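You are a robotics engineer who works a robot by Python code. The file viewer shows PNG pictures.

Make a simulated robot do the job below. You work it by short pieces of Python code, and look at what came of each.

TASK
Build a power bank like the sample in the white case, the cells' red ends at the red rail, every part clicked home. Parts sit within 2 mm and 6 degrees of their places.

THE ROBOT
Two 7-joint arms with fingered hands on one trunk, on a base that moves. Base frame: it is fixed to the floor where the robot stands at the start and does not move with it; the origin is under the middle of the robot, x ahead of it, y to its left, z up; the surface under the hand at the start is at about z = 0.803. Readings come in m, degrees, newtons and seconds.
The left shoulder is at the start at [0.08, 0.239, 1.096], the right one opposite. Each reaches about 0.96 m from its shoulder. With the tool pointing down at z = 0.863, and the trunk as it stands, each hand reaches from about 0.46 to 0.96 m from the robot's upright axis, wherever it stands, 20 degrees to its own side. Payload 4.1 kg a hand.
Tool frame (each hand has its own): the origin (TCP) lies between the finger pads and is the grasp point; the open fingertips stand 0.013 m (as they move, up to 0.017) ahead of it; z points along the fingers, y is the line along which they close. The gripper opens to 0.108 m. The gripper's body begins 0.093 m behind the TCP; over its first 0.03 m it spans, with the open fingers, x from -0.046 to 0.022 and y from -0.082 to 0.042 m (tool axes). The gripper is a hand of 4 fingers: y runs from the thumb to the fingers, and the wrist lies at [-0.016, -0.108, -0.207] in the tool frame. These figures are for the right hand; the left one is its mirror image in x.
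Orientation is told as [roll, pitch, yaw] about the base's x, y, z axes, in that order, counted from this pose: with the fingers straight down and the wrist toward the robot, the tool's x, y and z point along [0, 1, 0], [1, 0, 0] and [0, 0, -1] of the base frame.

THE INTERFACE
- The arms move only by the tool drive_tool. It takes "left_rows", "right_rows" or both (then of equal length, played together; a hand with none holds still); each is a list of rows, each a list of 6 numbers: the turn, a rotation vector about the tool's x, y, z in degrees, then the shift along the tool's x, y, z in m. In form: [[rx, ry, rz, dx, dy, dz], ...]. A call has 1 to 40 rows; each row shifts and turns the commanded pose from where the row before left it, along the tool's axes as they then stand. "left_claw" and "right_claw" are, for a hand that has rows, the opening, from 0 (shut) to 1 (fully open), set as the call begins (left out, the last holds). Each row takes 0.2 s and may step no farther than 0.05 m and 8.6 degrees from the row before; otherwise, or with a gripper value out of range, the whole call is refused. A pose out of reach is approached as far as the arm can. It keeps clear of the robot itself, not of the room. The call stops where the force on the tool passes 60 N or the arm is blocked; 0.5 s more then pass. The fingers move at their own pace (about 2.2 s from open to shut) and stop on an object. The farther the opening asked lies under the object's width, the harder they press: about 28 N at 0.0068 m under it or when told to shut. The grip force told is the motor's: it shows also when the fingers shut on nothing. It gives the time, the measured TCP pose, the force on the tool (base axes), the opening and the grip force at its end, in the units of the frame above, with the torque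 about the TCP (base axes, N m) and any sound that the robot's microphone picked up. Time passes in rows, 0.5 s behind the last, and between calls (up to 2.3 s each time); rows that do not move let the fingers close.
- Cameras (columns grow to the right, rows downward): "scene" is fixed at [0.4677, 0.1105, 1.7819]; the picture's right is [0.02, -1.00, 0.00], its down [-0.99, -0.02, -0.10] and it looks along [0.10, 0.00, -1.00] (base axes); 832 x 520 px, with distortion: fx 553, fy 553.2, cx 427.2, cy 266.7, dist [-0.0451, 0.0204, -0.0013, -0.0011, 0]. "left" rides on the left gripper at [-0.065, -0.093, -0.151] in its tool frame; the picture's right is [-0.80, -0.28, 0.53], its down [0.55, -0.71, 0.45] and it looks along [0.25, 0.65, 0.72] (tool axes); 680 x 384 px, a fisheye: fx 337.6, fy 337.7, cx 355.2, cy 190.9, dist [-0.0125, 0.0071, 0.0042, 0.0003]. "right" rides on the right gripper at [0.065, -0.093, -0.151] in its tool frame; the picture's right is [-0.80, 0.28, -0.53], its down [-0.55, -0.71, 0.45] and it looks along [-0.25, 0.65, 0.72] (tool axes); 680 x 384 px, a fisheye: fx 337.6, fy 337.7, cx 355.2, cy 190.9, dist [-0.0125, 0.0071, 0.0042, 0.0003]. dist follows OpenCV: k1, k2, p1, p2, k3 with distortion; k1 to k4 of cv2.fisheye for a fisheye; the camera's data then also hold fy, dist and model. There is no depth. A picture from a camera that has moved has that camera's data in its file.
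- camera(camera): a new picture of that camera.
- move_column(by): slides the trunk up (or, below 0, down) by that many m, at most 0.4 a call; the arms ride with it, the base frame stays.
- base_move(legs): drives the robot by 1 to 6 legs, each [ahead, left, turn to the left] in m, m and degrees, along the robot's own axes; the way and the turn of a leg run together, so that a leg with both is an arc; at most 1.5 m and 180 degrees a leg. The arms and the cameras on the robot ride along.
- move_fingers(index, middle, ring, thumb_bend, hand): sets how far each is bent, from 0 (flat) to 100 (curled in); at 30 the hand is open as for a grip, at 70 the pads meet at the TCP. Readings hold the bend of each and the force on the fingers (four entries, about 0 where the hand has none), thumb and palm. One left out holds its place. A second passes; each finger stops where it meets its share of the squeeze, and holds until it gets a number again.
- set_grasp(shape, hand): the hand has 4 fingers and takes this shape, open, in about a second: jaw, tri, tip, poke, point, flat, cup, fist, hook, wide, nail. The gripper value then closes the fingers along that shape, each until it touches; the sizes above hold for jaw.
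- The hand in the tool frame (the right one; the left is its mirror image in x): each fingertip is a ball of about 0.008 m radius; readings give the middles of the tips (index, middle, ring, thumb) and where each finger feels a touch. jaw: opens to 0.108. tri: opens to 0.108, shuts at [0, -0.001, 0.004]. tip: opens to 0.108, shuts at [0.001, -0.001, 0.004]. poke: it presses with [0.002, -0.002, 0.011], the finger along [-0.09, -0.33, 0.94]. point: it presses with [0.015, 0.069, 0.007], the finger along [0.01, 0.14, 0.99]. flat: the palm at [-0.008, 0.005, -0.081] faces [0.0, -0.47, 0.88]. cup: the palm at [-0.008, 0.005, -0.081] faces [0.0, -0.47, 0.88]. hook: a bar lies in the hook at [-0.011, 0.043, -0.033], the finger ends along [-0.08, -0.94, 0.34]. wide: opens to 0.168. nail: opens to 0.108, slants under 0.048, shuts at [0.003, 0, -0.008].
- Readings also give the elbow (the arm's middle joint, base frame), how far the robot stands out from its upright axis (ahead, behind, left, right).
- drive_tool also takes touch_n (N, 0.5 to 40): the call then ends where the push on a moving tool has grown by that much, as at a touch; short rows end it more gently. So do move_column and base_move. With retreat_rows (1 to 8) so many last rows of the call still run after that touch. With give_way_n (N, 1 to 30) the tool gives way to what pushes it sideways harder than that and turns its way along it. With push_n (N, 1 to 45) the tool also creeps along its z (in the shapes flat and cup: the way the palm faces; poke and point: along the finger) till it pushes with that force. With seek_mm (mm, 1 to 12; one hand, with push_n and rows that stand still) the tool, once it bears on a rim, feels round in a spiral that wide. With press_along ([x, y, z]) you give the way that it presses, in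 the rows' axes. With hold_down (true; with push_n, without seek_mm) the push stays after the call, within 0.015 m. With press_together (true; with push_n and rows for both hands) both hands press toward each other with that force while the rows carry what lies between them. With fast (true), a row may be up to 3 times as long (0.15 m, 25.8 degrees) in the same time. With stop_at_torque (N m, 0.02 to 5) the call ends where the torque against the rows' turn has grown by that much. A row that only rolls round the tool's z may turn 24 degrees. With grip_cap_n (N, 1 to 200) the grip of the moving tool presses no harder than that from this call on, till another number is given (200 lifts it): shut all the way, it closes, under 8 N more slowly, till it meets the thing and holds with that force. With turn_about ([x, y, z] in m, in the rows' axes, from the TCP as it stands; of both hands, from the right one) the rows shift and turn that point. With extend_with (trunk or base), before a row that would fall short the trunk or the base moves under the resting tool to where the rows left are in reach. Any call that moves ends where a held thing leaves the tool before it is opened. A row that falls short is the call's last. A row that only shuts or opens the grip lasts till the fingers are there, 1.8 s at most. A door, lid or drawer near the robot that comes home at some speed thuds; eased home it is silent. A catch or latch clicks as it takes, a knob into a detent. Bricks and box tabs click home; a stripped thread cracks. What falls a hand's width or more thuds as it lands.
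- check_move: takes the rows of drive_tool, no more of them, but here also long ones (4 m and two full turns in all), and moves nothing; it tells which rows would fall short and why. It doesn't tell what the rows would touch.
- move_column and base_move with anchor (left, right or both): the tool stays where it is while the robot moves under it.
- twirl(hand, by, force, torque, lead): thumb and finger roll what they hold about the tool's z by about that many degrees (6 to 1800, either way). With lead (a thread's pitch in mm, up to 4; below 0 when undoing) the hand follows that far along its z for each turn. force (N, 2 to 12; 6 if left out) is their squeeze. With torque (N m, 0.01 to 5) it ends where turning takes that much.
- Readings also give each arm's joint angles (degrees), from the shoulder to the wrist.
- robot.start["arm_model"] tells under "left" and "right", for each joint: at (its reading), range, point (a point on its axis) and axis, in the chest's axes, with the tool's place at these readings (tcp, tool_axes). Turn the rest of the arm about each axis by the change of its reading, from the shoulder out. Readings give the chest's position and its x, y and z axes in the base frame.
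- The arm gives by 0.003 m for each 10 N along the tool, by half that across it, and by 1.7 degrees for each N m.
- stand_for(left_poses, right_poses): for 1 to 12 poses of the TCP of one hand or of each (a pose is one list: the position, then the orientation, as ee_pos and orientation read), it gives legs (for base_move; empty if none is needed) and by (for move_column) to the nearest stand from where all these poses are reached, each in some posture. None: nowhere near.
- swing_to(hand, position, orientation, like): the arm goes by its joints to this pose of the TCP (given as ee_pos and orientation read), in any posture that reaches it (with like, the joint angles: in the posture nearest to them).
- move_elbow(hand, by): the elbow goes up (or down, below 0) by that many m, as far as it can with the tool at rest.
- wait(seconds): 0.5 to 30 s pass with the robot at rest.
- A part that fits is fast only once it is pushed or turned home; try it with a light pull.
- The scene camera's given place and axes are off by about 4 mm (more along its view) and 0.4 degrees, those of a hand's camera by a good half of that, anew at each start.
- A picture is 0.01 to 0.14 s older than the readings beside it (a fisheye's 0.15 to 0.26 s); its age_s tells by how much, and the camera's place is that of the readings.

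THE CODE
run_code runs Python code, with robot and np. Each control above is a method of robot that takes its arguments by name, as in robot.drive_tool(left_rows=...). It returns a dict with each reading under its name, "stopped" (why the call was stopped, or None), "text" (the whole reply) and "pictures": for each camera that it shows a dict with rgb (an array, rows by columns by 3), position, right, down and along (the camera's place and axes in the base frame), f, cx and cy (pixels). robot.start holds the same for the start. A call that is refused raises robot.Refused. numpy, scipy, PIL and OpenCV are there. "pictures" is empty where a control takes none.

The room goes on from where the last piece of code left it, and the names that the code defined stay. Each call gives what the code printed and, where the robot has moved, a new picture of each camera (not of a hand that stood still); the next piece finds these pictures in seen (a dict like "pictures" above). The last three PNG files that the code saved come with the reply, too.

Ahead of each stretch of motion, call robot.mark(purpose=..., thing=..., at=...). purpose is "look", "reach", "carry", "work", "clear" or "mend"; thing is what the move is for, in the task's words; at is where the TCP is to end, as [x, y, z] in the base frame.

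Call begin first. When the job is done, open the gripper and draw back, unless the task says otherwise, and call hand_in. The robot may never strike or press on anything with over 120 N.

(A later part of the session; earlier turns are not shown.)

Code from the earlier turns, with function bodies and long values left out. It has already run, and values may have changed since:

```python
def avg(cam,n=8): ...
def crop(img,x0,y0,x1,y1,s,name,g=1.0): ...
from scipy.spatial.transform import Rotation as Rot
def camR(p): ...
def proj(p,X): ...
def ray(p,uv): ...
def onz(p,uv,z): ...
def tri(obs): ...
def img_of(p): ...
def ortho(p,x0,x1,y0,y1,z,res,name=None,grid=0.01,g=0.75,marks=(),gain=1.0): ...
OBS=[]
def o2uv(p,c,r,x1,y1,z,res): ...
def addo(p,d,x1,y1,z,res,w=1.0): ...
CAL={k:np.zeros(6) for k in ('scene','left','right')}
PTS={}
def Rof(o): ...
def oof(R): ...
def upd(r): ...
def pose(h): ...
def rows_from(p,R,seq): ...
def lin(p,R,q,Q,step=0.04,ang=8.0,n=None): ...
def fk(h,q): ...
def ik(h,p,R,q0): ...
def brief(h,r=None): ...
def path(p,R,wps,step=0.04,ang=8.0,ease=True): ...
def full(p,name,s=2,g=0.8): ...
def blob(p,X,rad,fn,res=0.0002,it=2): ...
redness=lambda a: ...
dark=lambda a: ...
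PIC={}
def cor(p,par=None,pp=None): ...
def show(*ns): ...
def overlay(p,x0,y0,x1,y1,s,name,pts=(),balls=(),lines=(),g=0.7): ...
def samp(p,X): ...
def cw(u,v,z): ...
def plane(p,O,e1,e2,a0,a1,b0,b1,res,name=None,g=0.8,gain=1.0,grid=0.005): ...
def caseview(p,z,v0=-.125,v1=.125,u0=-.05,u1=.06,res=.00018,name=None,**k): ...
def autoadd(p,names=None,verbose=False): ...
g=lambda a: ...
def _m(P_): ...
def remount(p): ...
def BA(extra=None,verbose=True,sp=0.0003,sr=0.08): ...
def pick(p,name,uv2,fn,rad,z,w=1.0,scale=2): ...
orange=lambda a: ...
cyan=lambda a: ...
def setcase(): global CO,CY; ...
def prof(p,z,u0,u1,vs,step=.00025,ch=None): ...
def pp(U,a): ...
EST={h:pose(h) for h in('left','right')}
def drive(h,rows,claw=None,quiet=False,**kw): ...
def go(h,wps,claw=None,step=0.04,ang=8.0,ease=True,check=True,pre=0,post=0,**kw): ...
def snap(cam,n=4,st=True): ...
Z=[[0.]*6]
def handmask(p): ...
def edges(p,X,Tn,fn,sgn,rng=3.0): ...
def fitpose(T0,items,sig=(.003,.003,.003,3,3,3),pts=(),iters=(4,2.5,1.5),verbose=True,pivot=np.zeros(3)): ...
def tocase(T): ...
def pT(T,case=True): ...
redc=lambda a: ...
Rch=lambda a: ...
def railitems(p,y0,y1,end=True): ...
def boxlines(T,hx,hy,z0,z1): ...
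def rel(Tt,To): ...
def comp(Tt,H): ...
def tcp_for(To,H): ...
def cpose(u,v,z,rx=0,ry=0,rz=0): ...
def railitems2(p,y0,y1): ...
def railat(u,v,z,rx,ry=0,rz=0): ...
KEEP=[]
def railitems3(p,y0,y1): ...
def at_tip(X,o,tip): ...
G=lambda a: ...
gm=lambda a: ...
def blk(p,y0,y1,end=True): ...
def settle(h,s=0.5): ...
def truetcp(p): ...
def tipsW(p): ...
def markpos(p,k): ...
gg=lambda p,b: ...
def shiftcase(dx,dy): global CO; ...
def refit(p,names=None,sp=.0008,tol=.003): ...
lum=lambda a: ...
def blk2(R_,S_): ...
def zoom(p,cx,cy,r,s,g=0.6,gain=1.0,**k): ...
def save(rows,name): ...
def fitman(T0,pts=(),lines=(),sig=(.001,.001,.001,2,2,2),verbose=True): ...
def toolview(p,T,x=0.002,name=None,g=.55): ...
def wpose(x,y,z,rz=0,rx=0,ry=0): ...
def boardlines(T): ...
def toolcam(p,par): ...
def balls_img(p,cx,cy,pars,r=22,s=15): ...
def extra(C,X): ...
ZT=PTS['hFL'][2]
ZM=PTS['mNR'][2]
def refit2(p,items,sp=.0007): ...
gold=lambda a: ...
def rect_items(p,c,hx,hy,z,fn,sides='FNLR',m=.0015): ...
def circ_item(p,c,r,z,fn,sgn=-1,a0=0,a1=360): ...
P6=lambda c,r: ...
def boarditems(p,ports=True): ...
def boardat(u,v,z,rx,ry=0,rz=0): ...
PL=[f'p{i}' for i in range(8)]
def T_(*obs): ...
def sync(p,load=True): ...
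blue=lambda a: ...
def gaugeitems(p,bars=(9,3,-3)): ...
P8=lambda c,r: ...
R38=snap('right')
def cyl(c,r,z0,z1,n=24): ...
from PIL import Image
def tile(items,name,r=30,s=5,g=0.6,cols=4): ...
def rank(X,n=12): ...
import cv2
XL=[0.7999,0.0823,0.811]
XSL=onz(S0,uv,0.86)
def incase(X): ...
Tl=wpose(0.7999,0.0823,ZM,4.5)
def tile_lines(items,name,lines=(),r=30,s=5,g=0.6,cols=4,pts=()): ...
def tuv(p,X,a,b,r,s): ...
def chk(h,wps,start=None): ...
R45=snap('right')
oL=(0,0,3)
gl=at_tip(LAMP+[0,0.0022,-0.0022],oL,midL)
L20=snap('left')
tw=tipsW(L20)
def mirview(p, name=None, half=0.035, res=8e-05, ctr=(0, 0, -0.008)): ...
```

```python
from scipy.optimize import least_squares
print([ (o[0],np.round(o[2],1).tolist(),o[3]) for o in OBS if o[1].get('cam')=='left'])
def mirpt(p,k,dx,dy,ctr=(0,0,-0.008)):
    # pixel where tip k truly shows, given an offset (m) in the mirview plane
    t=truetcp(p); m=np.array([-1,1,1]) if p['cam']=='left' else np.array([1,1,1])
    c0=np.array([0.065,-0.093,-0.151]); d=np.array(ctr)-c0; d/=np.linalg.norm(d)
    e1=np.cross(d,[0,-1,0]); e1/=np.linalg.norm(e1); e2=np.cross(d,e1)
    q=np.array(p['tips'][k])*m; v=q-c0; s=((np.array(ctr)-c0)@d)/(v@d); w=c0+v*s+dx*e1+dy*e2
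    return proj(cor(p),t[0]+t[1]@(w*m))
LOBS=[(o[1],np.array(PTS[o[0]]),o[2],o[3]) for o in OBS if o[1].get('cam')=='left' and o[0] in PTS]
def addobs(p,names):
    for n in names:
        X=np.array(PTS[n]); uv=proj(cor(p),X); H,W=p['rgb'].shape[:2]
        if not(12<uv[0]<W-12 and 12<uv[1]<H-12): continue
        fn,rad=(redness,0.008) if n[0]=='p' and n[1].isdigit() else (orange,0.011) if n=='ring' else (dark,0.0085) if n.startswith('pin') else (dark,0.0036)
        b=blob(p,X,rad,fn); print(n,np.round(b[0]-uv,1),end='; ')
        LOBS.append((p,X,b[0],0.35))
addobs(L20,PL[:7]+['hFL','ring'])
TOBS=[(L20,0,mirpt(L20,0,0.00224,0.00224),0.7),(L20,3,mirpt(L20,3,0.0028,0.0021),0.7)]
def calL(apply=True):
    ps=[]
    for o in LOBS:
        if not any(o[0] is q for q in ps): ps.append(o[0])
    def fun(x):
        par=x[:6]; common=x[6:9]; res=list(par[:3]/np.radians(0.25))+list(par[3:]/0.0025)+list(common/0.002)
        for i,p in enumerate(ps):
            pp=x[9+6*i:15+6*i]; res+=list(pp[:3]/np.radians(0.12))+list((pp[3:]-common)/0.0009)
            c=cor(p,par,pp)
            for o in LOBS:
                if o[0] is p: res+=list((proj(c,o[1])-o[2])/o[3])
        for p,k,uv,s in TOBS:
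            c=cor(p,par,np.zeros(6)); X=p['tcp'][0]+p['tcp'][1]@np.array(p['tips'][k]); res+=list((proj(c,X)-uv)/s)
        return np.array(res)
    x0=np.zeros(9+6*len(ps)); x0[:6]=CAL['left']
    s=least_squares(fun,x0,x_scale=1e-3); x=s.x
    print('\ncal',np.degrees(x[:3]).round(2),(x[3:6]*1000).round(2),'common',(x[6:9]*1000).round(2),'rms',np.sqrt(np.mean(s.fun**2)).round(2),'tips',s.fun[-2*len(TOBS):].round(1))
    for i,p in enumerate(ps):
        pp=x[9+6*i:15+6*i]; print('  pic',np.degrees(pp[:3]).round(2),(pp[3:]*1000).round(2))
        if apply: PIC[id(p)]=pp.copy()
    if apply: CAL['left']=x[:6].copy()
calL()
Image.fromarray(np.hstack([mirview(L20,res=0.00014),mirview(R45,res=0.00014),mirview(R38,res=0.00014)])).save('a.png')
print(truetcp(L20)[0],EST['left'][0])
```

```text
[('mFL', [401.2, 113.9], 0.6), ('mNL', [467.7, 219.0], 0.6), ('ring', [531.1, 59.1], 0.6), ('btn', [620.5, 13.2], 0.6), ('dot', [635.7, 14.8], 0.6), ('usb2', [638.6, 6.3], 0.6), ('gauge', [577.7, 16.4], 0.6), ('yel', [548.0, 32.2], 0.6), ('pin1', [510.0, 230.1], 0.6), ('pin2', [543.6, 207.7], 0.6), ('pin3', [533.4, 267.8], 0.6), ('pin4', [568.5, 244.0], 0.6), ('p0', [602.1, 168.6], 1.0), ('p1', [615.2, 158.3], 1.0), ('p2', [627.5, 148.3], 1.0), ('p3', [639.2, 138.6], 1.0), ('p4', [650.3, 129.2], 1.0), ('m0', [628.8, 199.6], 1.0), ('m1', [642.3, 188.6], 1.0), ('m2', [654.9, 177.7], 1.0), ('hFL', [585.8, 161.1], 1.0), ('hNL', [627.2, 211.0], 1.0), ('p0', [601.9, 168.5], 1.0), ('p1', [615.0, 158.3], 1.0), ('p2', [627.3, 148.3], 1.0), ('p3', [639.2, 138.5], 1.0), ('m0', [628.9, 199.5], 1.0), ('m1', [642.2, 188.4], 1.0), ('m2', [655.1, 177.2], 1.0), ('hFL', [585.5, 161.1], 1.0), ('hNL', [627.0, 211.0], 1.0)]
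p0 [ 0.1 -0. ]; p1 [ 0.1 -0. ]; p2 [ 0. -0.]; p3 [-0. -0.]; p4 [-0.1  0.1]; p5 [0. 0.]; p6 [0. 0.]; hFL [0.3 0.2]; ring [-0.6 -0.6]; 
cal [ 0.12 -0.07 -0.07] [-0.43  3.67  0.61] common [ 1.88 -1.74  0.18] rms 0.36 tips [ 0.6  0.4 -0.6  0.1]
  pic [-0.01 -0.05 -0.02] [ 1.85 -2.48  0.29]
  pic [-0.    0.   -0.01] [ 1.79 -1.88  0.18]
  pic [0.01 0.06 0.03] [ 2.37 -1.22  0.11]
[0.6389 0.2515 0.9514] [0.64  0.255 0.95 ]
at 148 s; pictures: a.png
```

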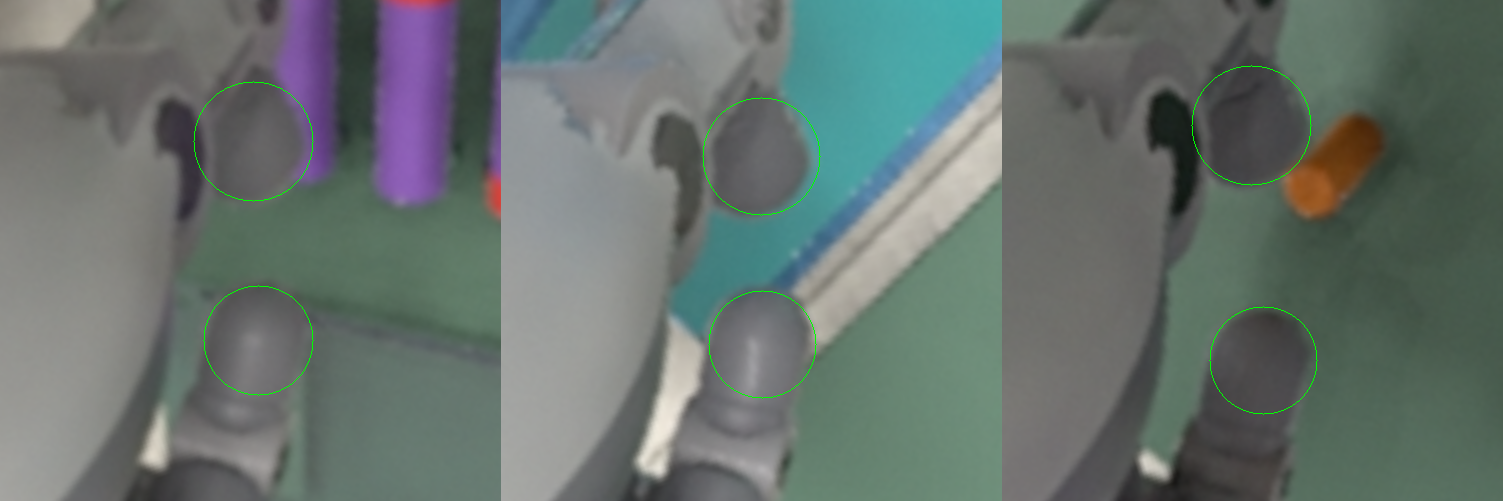

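```python
sync(L20); print(EST['left'][0])
r=go('left',[((0.73,0.16,0.89),(0,0,2)),(gl+[-0.005,0.005,0.04],oL),(gl+[0,0,0.018],oL)],step=0.04)
L21=snap('left'); PIC[id(L21)]=np.array([0,0,0,0.002,-0.0017,0.0002]); KEEP.append(L21)
full(L21,'a.png',s=2)
print(L21['tips'], truetcp(L21)[0], EST['left'][0])
tile_lines([(L21,XL)],'b.png',boxlines(Tl,0.00515,0.0079,0.0013,0.0153)+boxlines(wpose(0.7645,0.066,ZM,0),0.021,0.012,0.001,0.008),r=55,s=8)
```

```text
[0.6389 0.2515 0.9514]
t=149.8 left pos [798.5  87.2 827.5] ori [0.0, 0.1, 2.6] F [0.7, -0.4, -1.3] T [0.01, -0.03, 0.0] w 0.017 grip 0.1 ff [0.0, 0.1, 0.0, 0.0, 0.0, 0.1] stopped None
   | left joints allow a turn about the tool's z of: [90.0, -80.0]
[[-0.0015  0.0147 -0.0084]
 [ 0.0097 -0.0037 -0.0513]
 [ 0.0268 -0.0071 -0.0603]
 [-0.0008 -0.0172 -0.0086]] [0.8005 0.0857 0.8277] [0.8004 0.0866 0.8259]
at 150 s; pictures: scene, left, a.png, b.png
```

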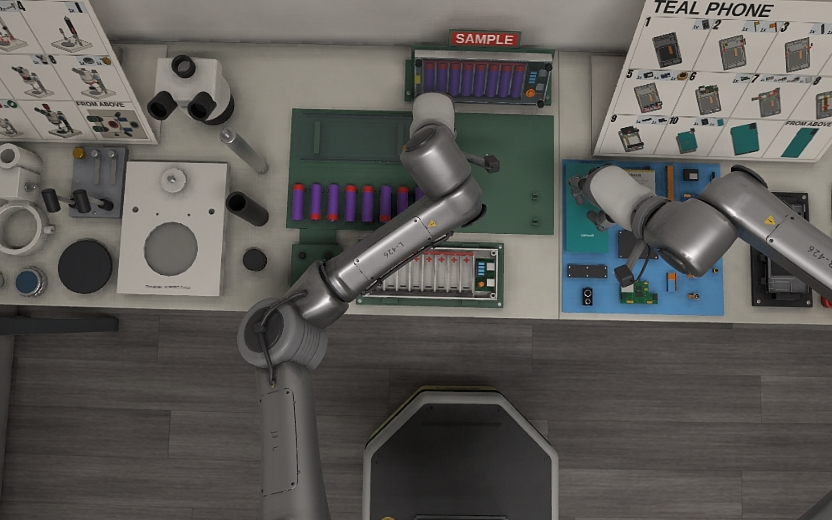

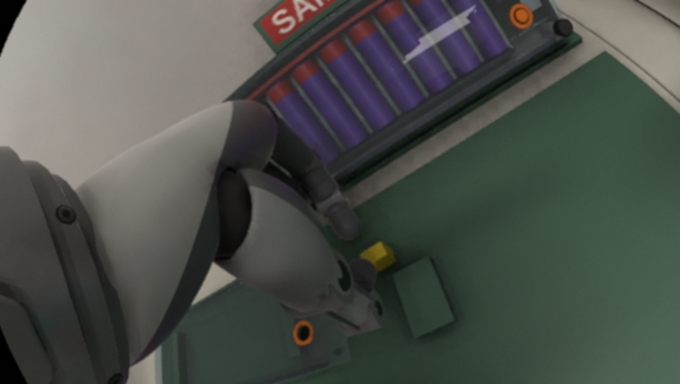

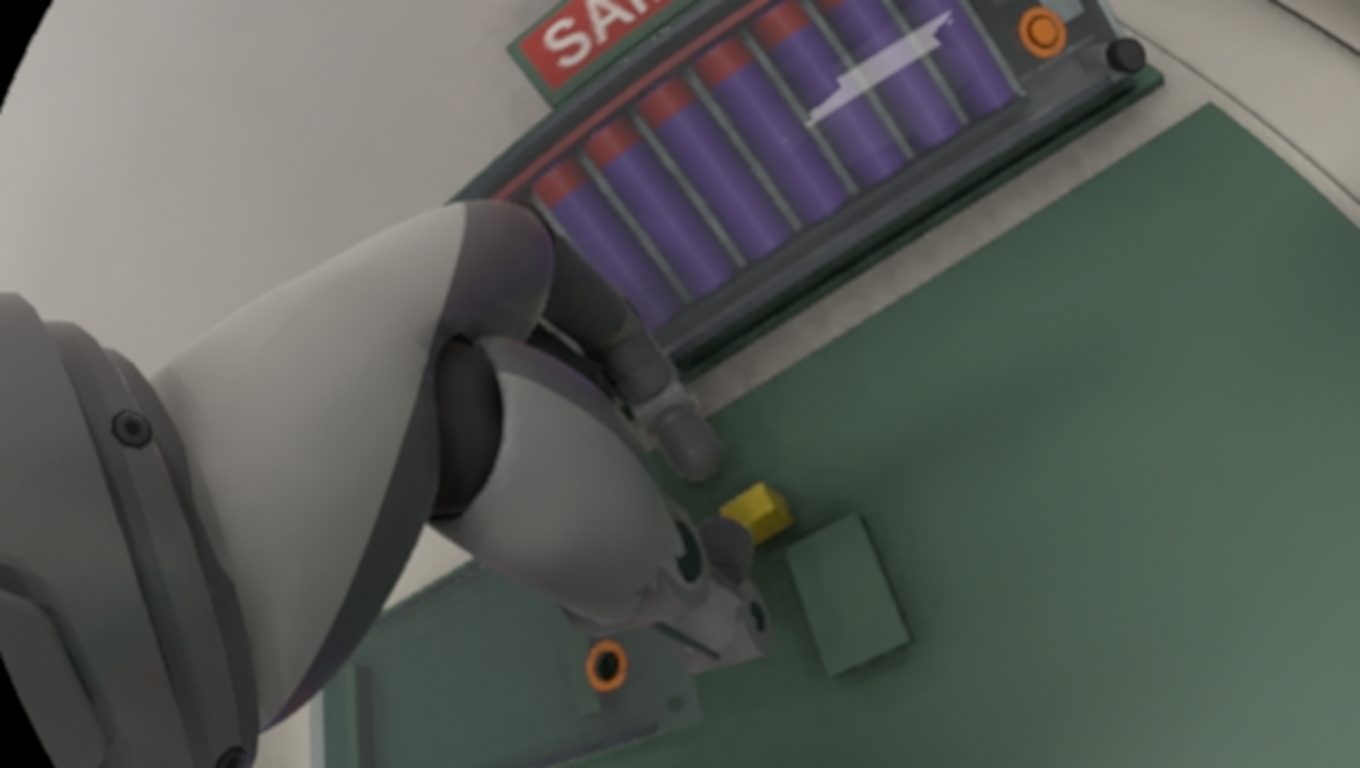

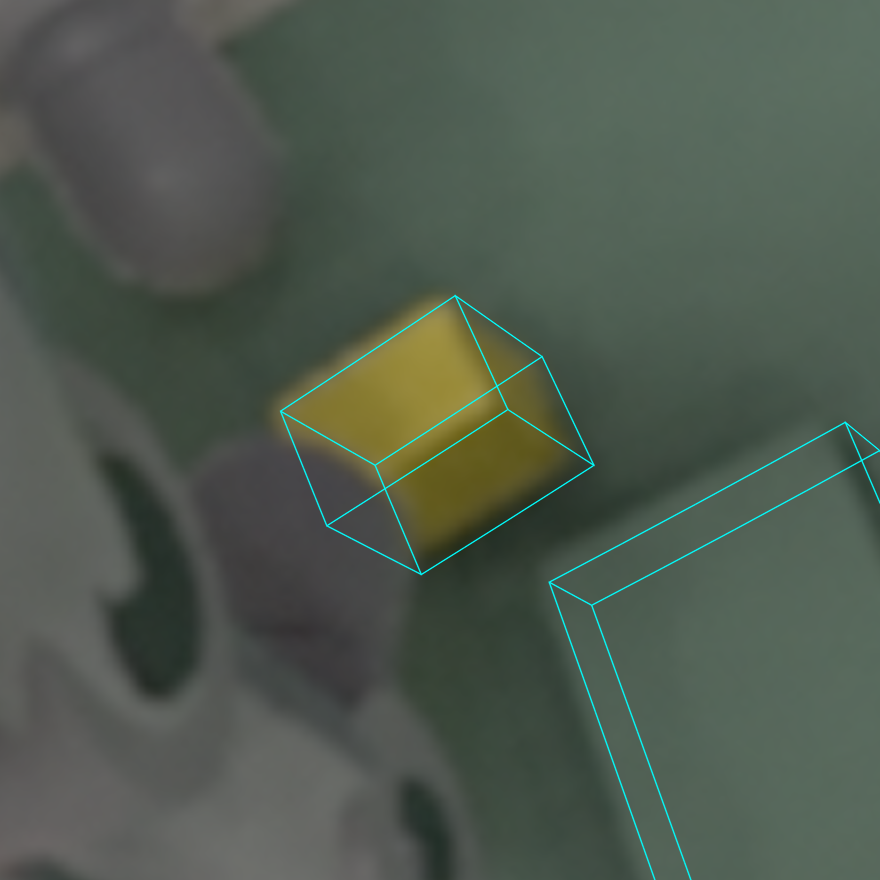

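```python
Image.fromarray(np.hstack([mirview(L20,res=0.00014),mirview(L21,res=0.00014),mirview(R38,res=0.00014)])).save('a.png')
b=blob(L21,np.array(PTS['ring']),0.011,orange); print(b, proj(cor(L21),np.array(PTS['ring'])), PTS['ring'])
r=upd(robot.wait(seconds=0.5)); print([l for l in r['text'].split('\n') if l.startswith('left')])
```

```text
(array([302.7974, 332.8496]), array([0.7751, 0.1439, 0.8166])) [303.888  333.6691] [0.7744 0.1432 0.8166]
['left_ee_pos: [0.7984, 0.0876, 0.8275]', 'left_orientation: [0.0, 0.0, 2.6]', 'left_ft_force: [0.2, 0.1, 0.5]', 'left_mean force: [-0.35, -0.15, -0.01]', 'left_torque: [-0.01, -0.03, -0.02]', 'left_width: 0.017', 'left_grip_force: 0.1', 'left_shape: nail', 'left_bend: [71.0, 93.0, 95.0, 30.0]', 'left_finger forces: [0.0, 0.1, 0.1, 0.1, 0.1, 0.0]', 'left_fingertips: [[-0.0015, 0.0147, -0.0084], [0.0097, -0.0037, -0.0513], [0.0268, -0.0071, -0.0603], [-0.0008, -0.0172, -0.0086]]', 'left_joint angles: [61.4, 25.9, -50.0, 80.0, 31.5, -80.5, 57.9]', 'left_elbow: [0.4358, 0.318, 0.9553]']
at 151 s; pictures: scene, a.png
```

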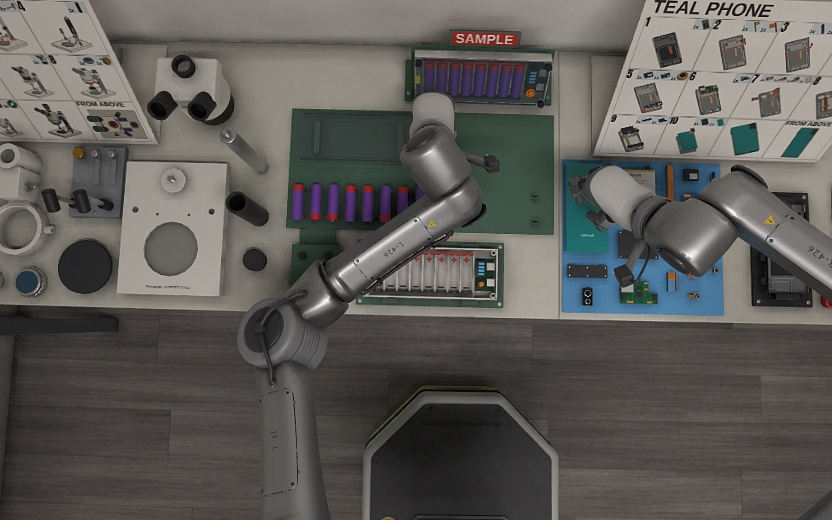

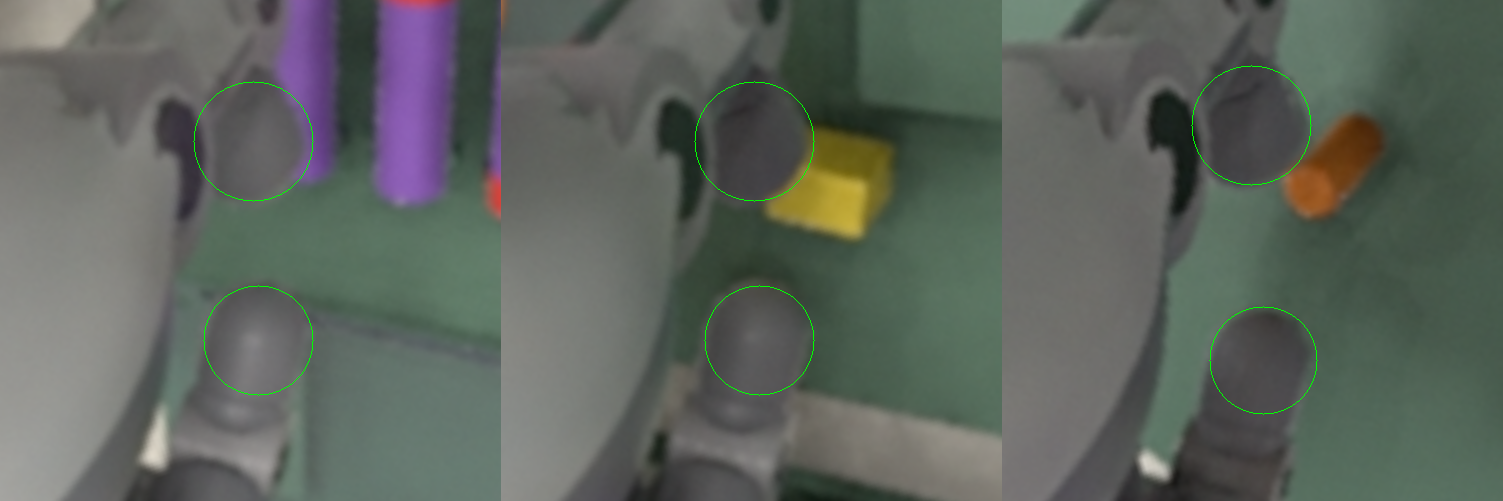

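```python
r=go('left',[(gl+[0.0005,0.0005,0],oL)],step=0.007,touch_n=4)
L22=snap('left'); PIC[id(L22)]=np.array([0,0,0,0.002,-0.0017,0.0002]); KEEP.append(L22)
print(L22['tips'], truetcp(L22)[0], EST['left'][0])
tile_lines([(L22,XL)],'b.png',boxlines(Tl,0.00515,0.0079,0.0013,0.0153)+boxlines(wpose(0.7645,0.066,ZM,0),0.021,0.012,0.001,0.008),r=55,s=8)
R46=snap('right'); crop(img_of(R46),250,10,370,100,8,'a.png',g=0.7)
```

```text
t=152.1 left pos [801.6  87.3 808.7] ori [0.0, 0.0, 2.6] F [0.3, -0.6, -0.6] T [-0.01, 0.01, 0.01] w 0.017 grip 0.1 ff [0.1, 0.1, 0.0, 0.0, 0.0, 0.0] stopped None
   | left joints allow a turn about the tool's z of: [90.0, -70.0]
[[-0.0015  0.0147 -0.0084]
 [ 0.0097 -0.0037 -0.0513]
 [ 0.0268 -0.0071 -0.0603]
 [-0.0008 -0.0172 -0.0086]] [0.8035 0.0856 0.8087] [0.8009 0.0871 0.8079]
at 153 s; pictures: scene, left, b.png, a.png
```

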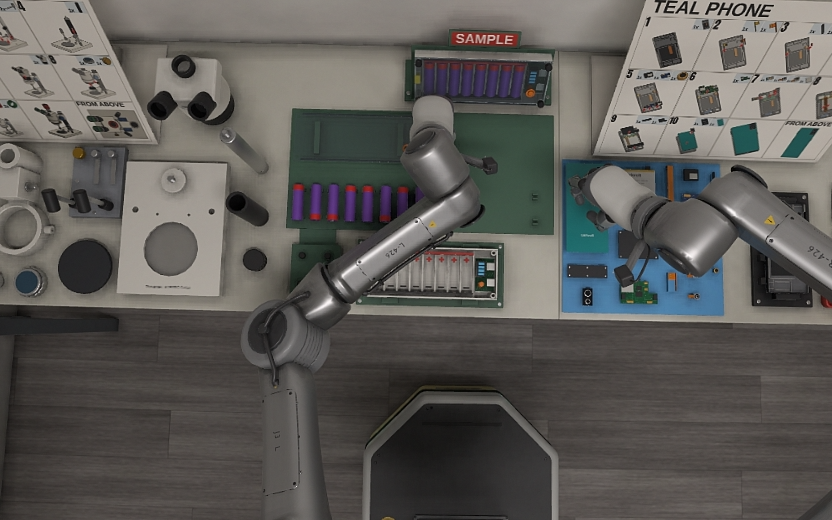

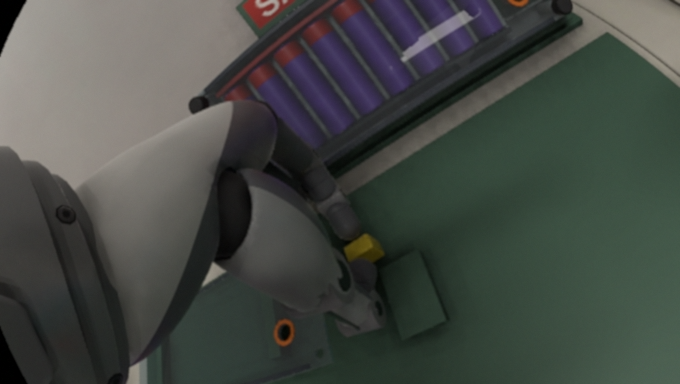

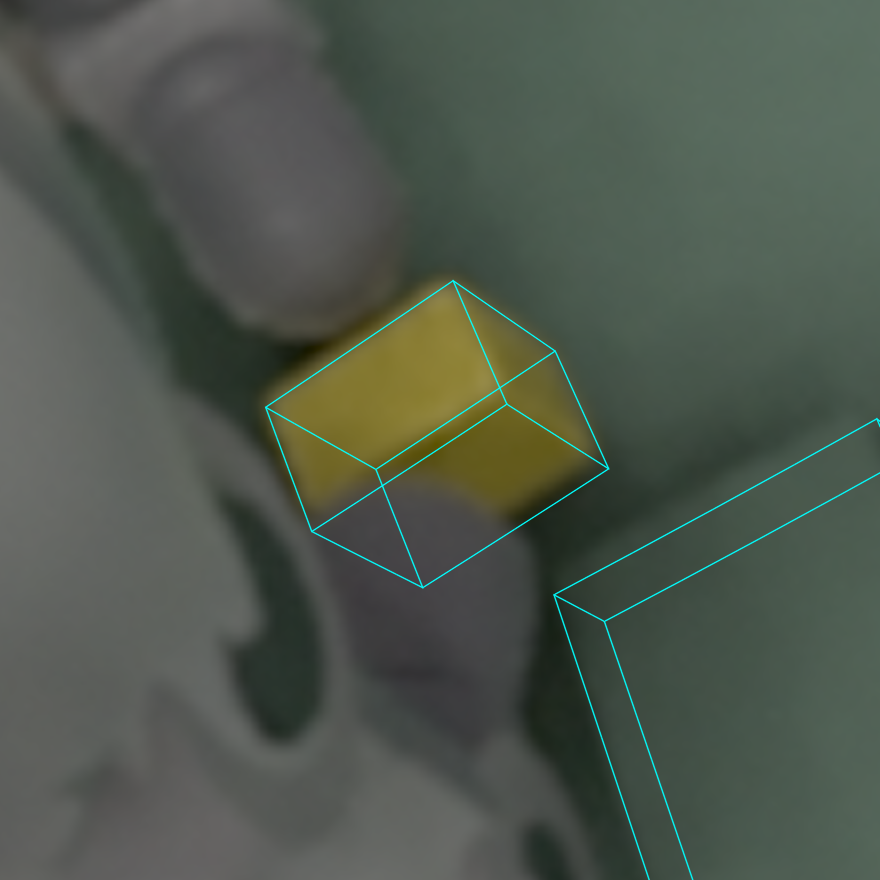

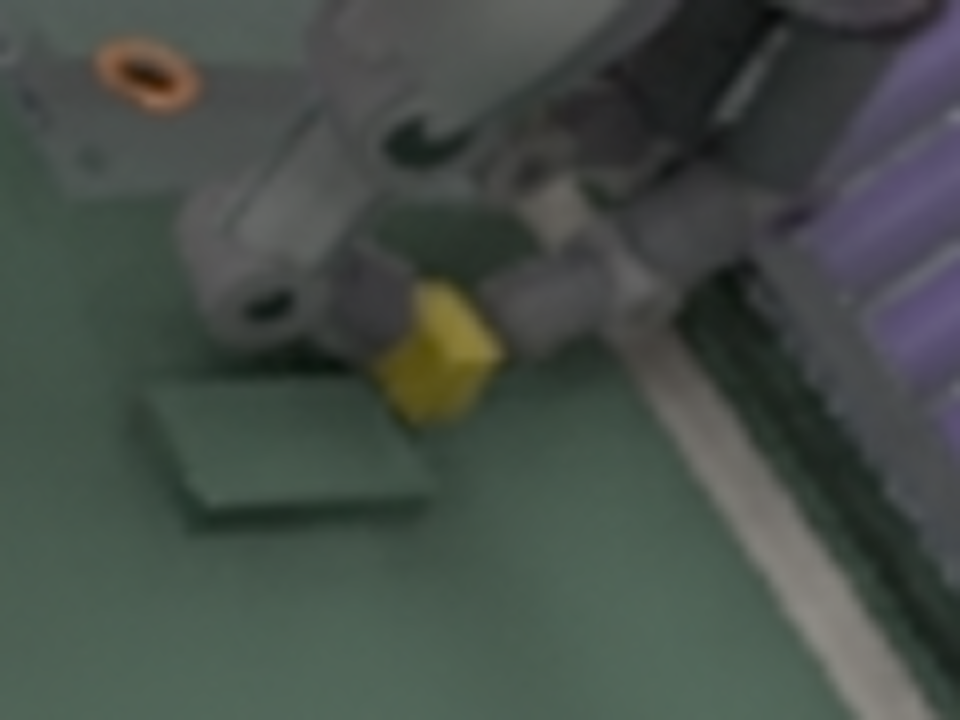

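```python
r=drive('left',Z,claw=0.0,grip_cap_n=8)
def touch(r,h): print([l for l in r['text'].split('\n') if h+'_touch' in l or 'heard' in l or h+'_fingertips' in l])
touch(r,'left')
L23=snap('left'); PIC[id(L23)]=np.array([0,0,0,0.002,-0.0017,0.0002]); KEEP.append(L23)
print(truetcp(L23)[0], EST['left'][0])
tile_lines([(L23,XL)],'b.png',boxlines(Tl,0.00515,0.0079,0.0013,0.0153)+boxlines(wpose(0.7645,0.066,ZM,0),0.021,0.012,0.001,0.008),r=55,s=8)
R47=snap('right'); crop(img_of(R47),250,10,370,100,8,'a.png',g=0.7)
```

```text
t=154.4 left pos [801.5  87.4 808.5] ori [0.0, 0.0, 2.6] F [-0.9, 0.6, 0.1] T [-0.04, 0.01, 0.0] w 0.0077 grip 7.5 ff [6.3, 0.1, 0.0, 0.0, 6.3, 0.0] stopped None
   | left joints allow a turn about the tool's z of: [90.0, -70.0]
['left_fingertips: [[-0.0025, 0.0104, -0.0084], [0.0093, -0.004, -0.0561], [0.0279, -0.0067, -0.0644], [-0.0018, -0.0106, -0.0089]]', 'left_touch: [[-0.0034, 0.0048, -0.0079], -, -, [-0.0011, -0.0053, -0.009]]']
[0.8035 0.0856 0.8087] [0.8009 0.0871 0.8079]
at 155 s; pictures: scene, left, b.png, a.png
```

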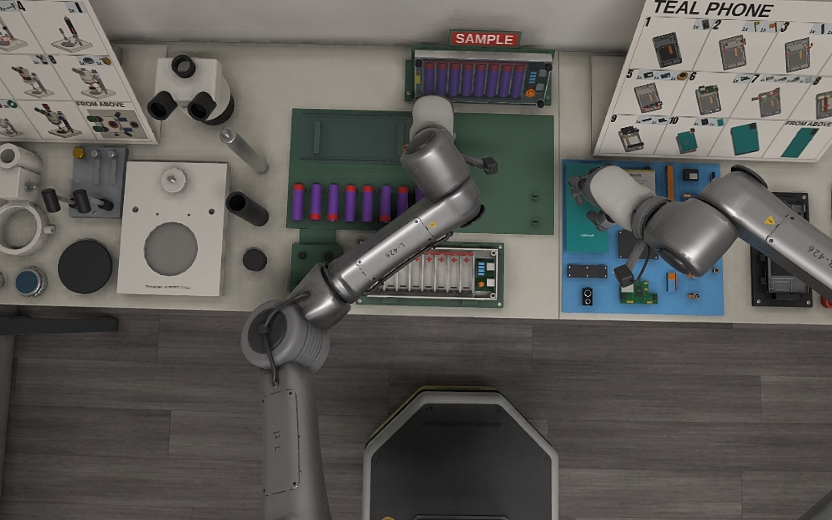

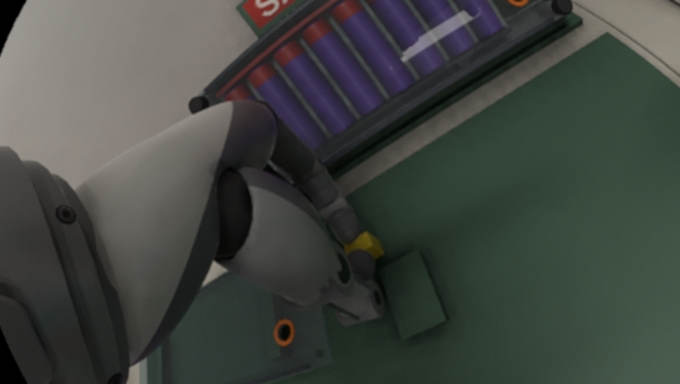

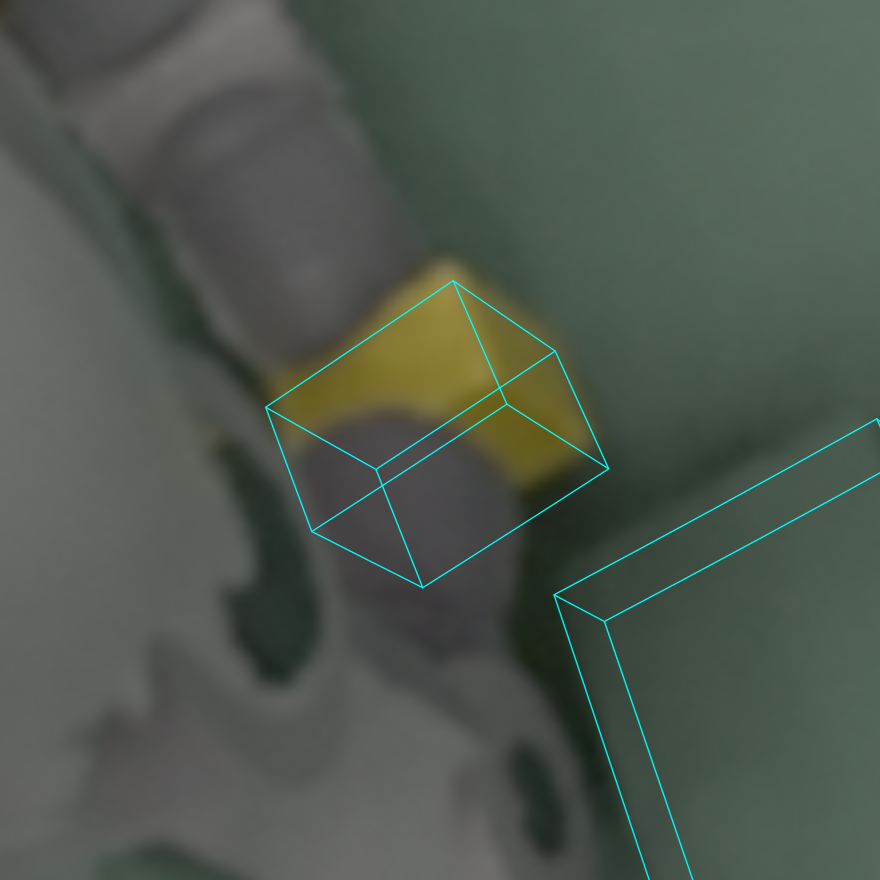

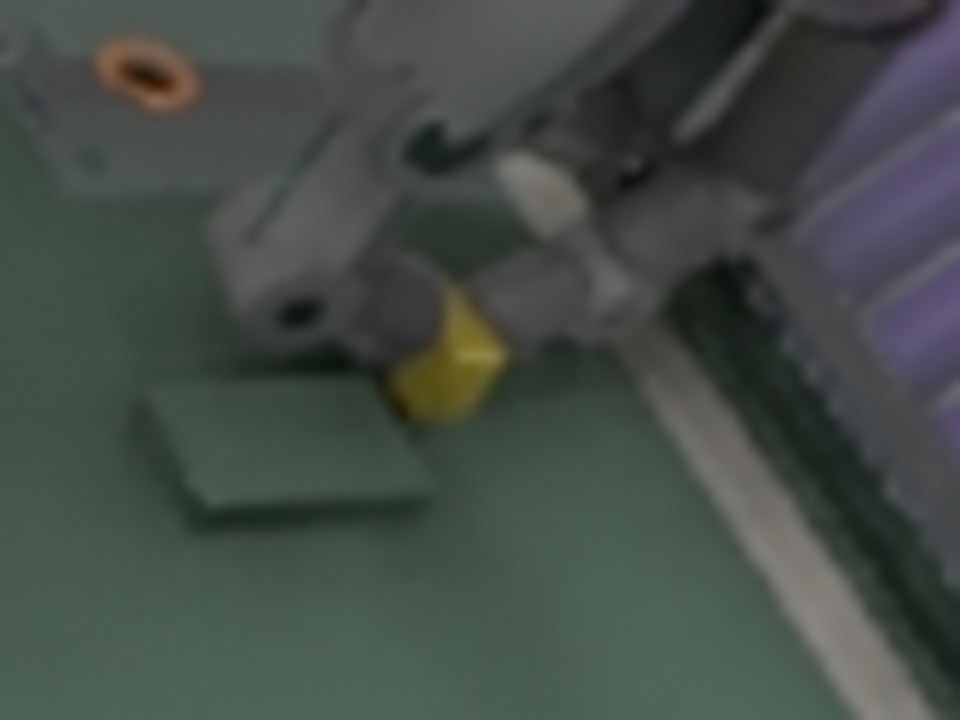

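```python
sync(L23)
Hl=np.array([-0.0026,-0.0006,0.0040])   # lamp bottom centre in the tool frame
SEATL=cw(-0.00025,0.1103,0.8150)
oS=(0,0,87.5)
ts=at_tip(SEATL,oS,Hl); print(ts)
robot.mark(purpose='carry',thing='lamp',at=[float(x) for x in ts])
p0=EST['left'][0].copy()
r=go('left',[(p0+[0,0,0.02],oL),(p0+[-0.02,0.008,0.055],(0,0,8)),((0.66,0.16,0.875),(0,0,50)),(ts+[0.01,-0.004,0.042],(0,0,85)),(ts+[0,0,0.028],oS),(ts+[0,0,0.019],oS)],step=0.035)
touch(r,'left')
L24=snap('left'); PIC[id(L24)]=np.array([0,0,0,0.002,-0.0017,0.0002]); KEEP.append(L24)
full(L24,'a.png',s=2)
```

```text
[0.5502 0.2095 0.819 ]
t=161.0 left pos [547.4 211.5 835.2] ori [-0.1, -0.2, 87.6] F [0.5, -0.4, -0.4] T [-0.03, -0.01, -0.02] w 0.0075 grip 7.9 ff [6.4, 0.0, 0.0, 0.0, 6.3, 0.0] stopped None
   | left joints allow a turn about the tool's z of: [360.0, -30.0]
['left_fingertips: [[-0.0028, 0.0108, -0.0085], [0.0088, -0.002, -0.0643], [0.0263, -0.0052, -0.0715], [-0.0027, -0.0109, -0.0093]]', 'left_touch: [[-0.0043, 0.0051, -0.0083], -, -, [-0.0023, -0.0054, -0.0095]]']
at 162 s; pictures: scene, left, a.png
```

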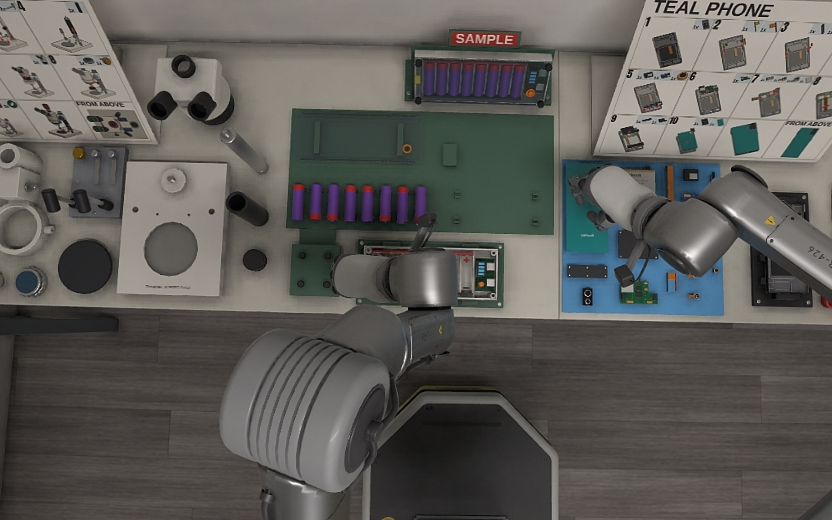

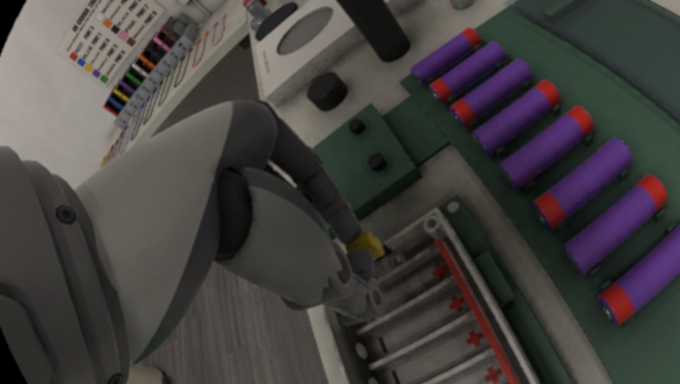

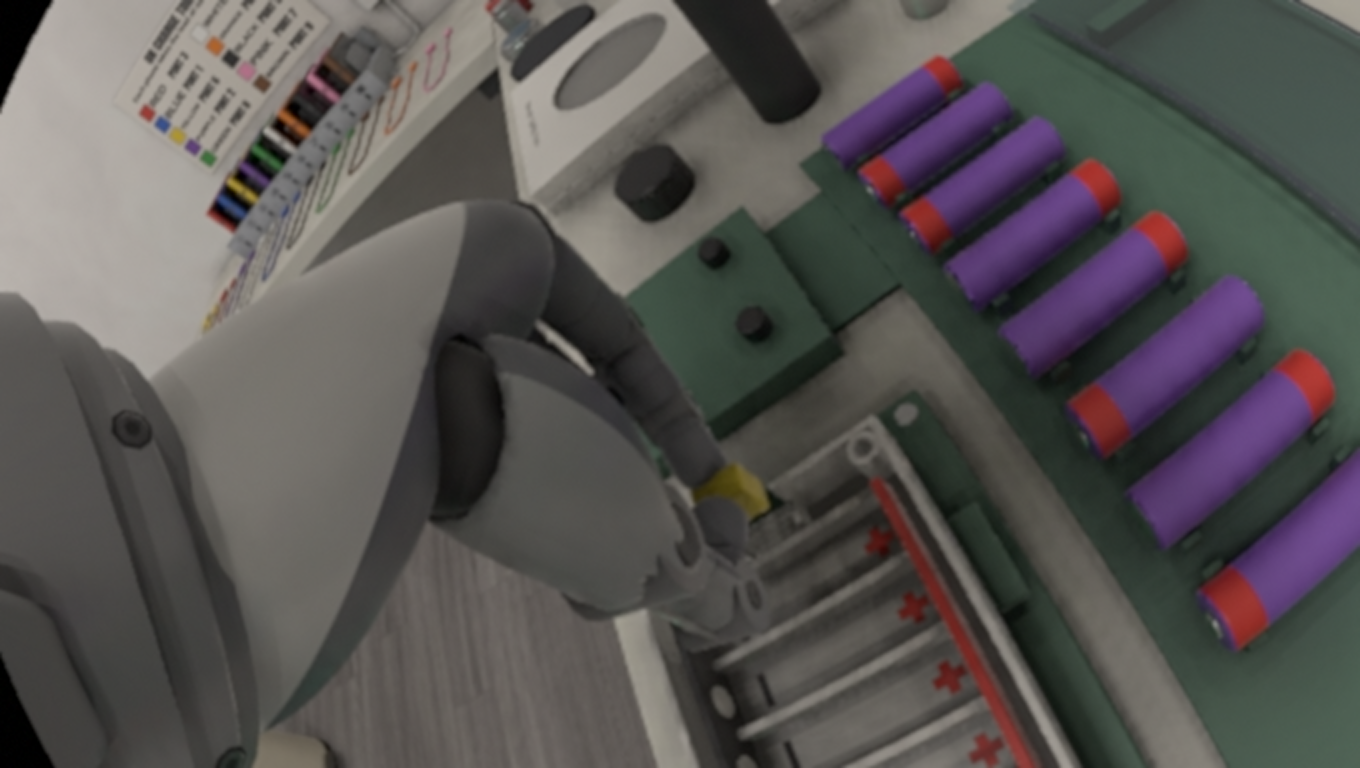

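```python
addobs(L24,['p0','p1','p2','p3','hFL','pin1','pin2'])
calL()
tt=truetcp(L24); print(tt[0],oof(tt[1]),EST['left'][0])
Tlamp=(tt[0]+tt[1]@Hl, Rot.from_euler('z',89.4,degrees=True).as_matrix()); pT(Tlamp)
def notchlines():
    L=[]
    for s in (1,-1):
        u=-0.00025+s*0.00865
        L+=[(cw(u,0.113,ZT),cw(u,0.1152,ZT)),(cw(u,0.113,ZT),cw(u,0.113,0.815)),(cw(u,0.1152,ZT),cw(u,0.1152,0.815)),(cw(u,0.113,ZT),cw(s*0.03,0.113,ZT)),(cw(u,0.1152,ZT),cw(s*0.03,0.1152,ZT)),(cw(u,0.113,0.8204),cw(u,0.104,0.8204))]
    return L
tile_lines([(L24,SEATL+[0,0,0.018])],'b.png',boxlines(Tlamp,0.00515,0.0079,0,0.014)+notchlines(),r=40,s=11,g=0.5)
tile_lines([(L24,SEATL+[0,0,0.018])],'a.png',[],r=40,s=11,g=0.5)
```

```text
p0 [8.4 0.7]; p1 [9.  0.6]; p2 [9.2 0.4]; p3 [ 9.6 -0.1]; hFL [3.4 4.7]; pin1 [5.2 4.7]; pin2 [7.1 6.5]; 
cal [-0.01  0.2  -0.51] [0.62 4.   1.22] common [ 0.98 -2.07  3.59] rms 1.55 tips [ 0.5  0.9 -0.5  0.7]
  pic [-0.14  0.04  0.21] [ 0.81 -3.39  2.85]
  pic [-0.04 -0.01  0.01] [ 1.14 -2.57  3.78]
  pic [-0.01  0.12  0.24] [ 1.68 -2.43  2.1 ]
  pic [ 0.18  0.29 -0.53] [ 0.47 -0.33  6.36]
[0.5479 0.2112 0.8417] [ 0.2022 -0.27   87.0644] [0.5502 0.2095 0.838 ]
  uvz [ -2.59 111.94 837.65] rot [ 0.  0. 90.]
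at 162 s; pictures: b.png, a.png
```

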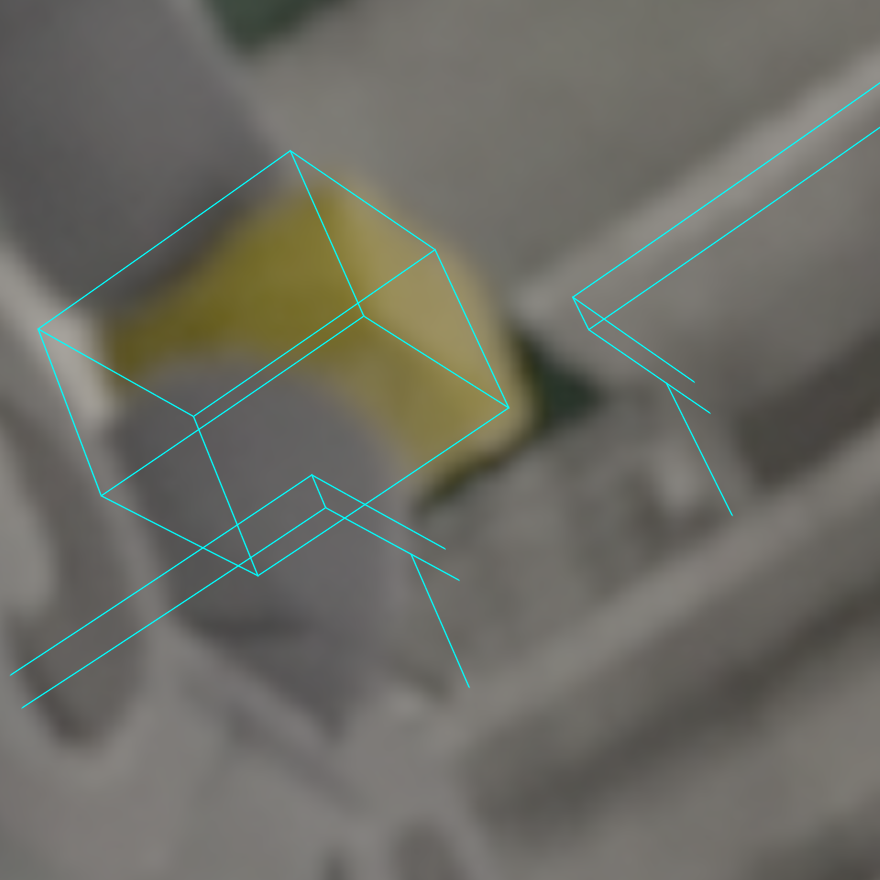

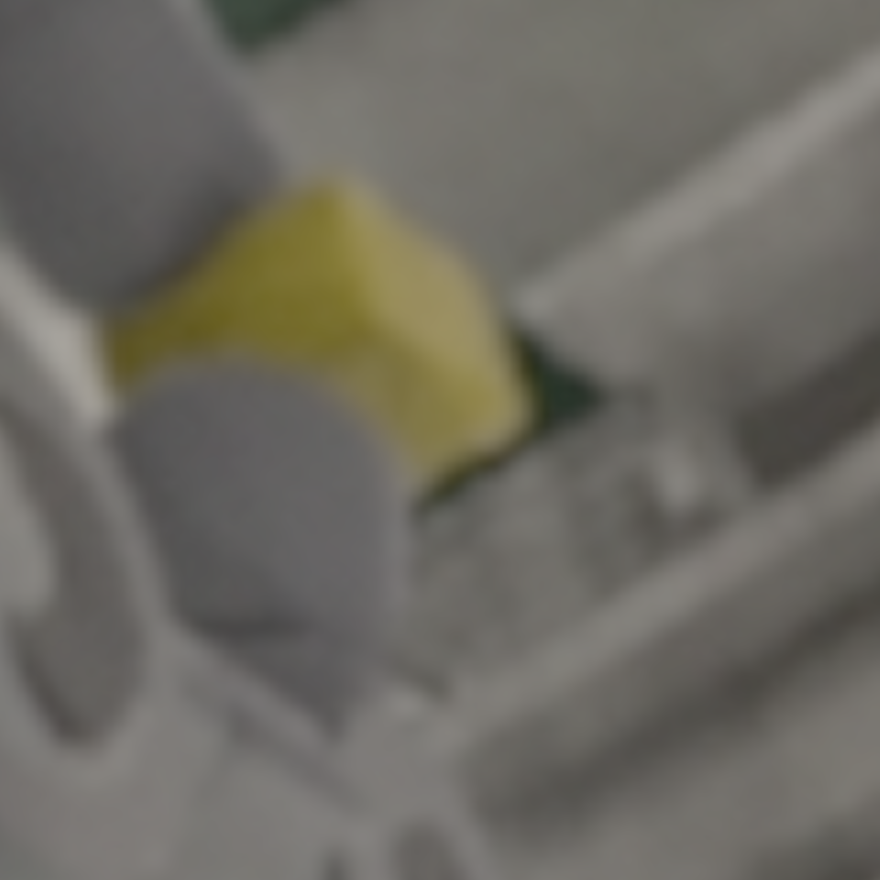

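```python
LOBS=[o for o in LOBS if o[0] is not L24]
calL()
PIC[id(L24)]=np.array([0,0,0,0.002,-0.0017,0.0002])
names=['p0','p1','p2','p3','hFL','pin1','pin2']
tile_lines([(L24,PTS[n]) for n in names],'a.png',[],r=18,s=10,g=0.55,pts=[PTS[n] for n in names])
```

```text
cal [ 0.12 -0.07 -0.07] [-0.43  3.67  0.61] common [ 1.88 -1.74  0.18] rms 0.36 tips [ 0.6  0.4 -0.6  0.1]
  pic [-0.01 -0.05 -0.02] [ 1.85 -2.48  0.29]
  pic [-0.    0.   -0.01] [ 1.79 -1.88  0.18]
  pic [0.01 0.06 0.03] [ 2.37 -1.22  0.11]
at 162 s; pictures: a.png
```

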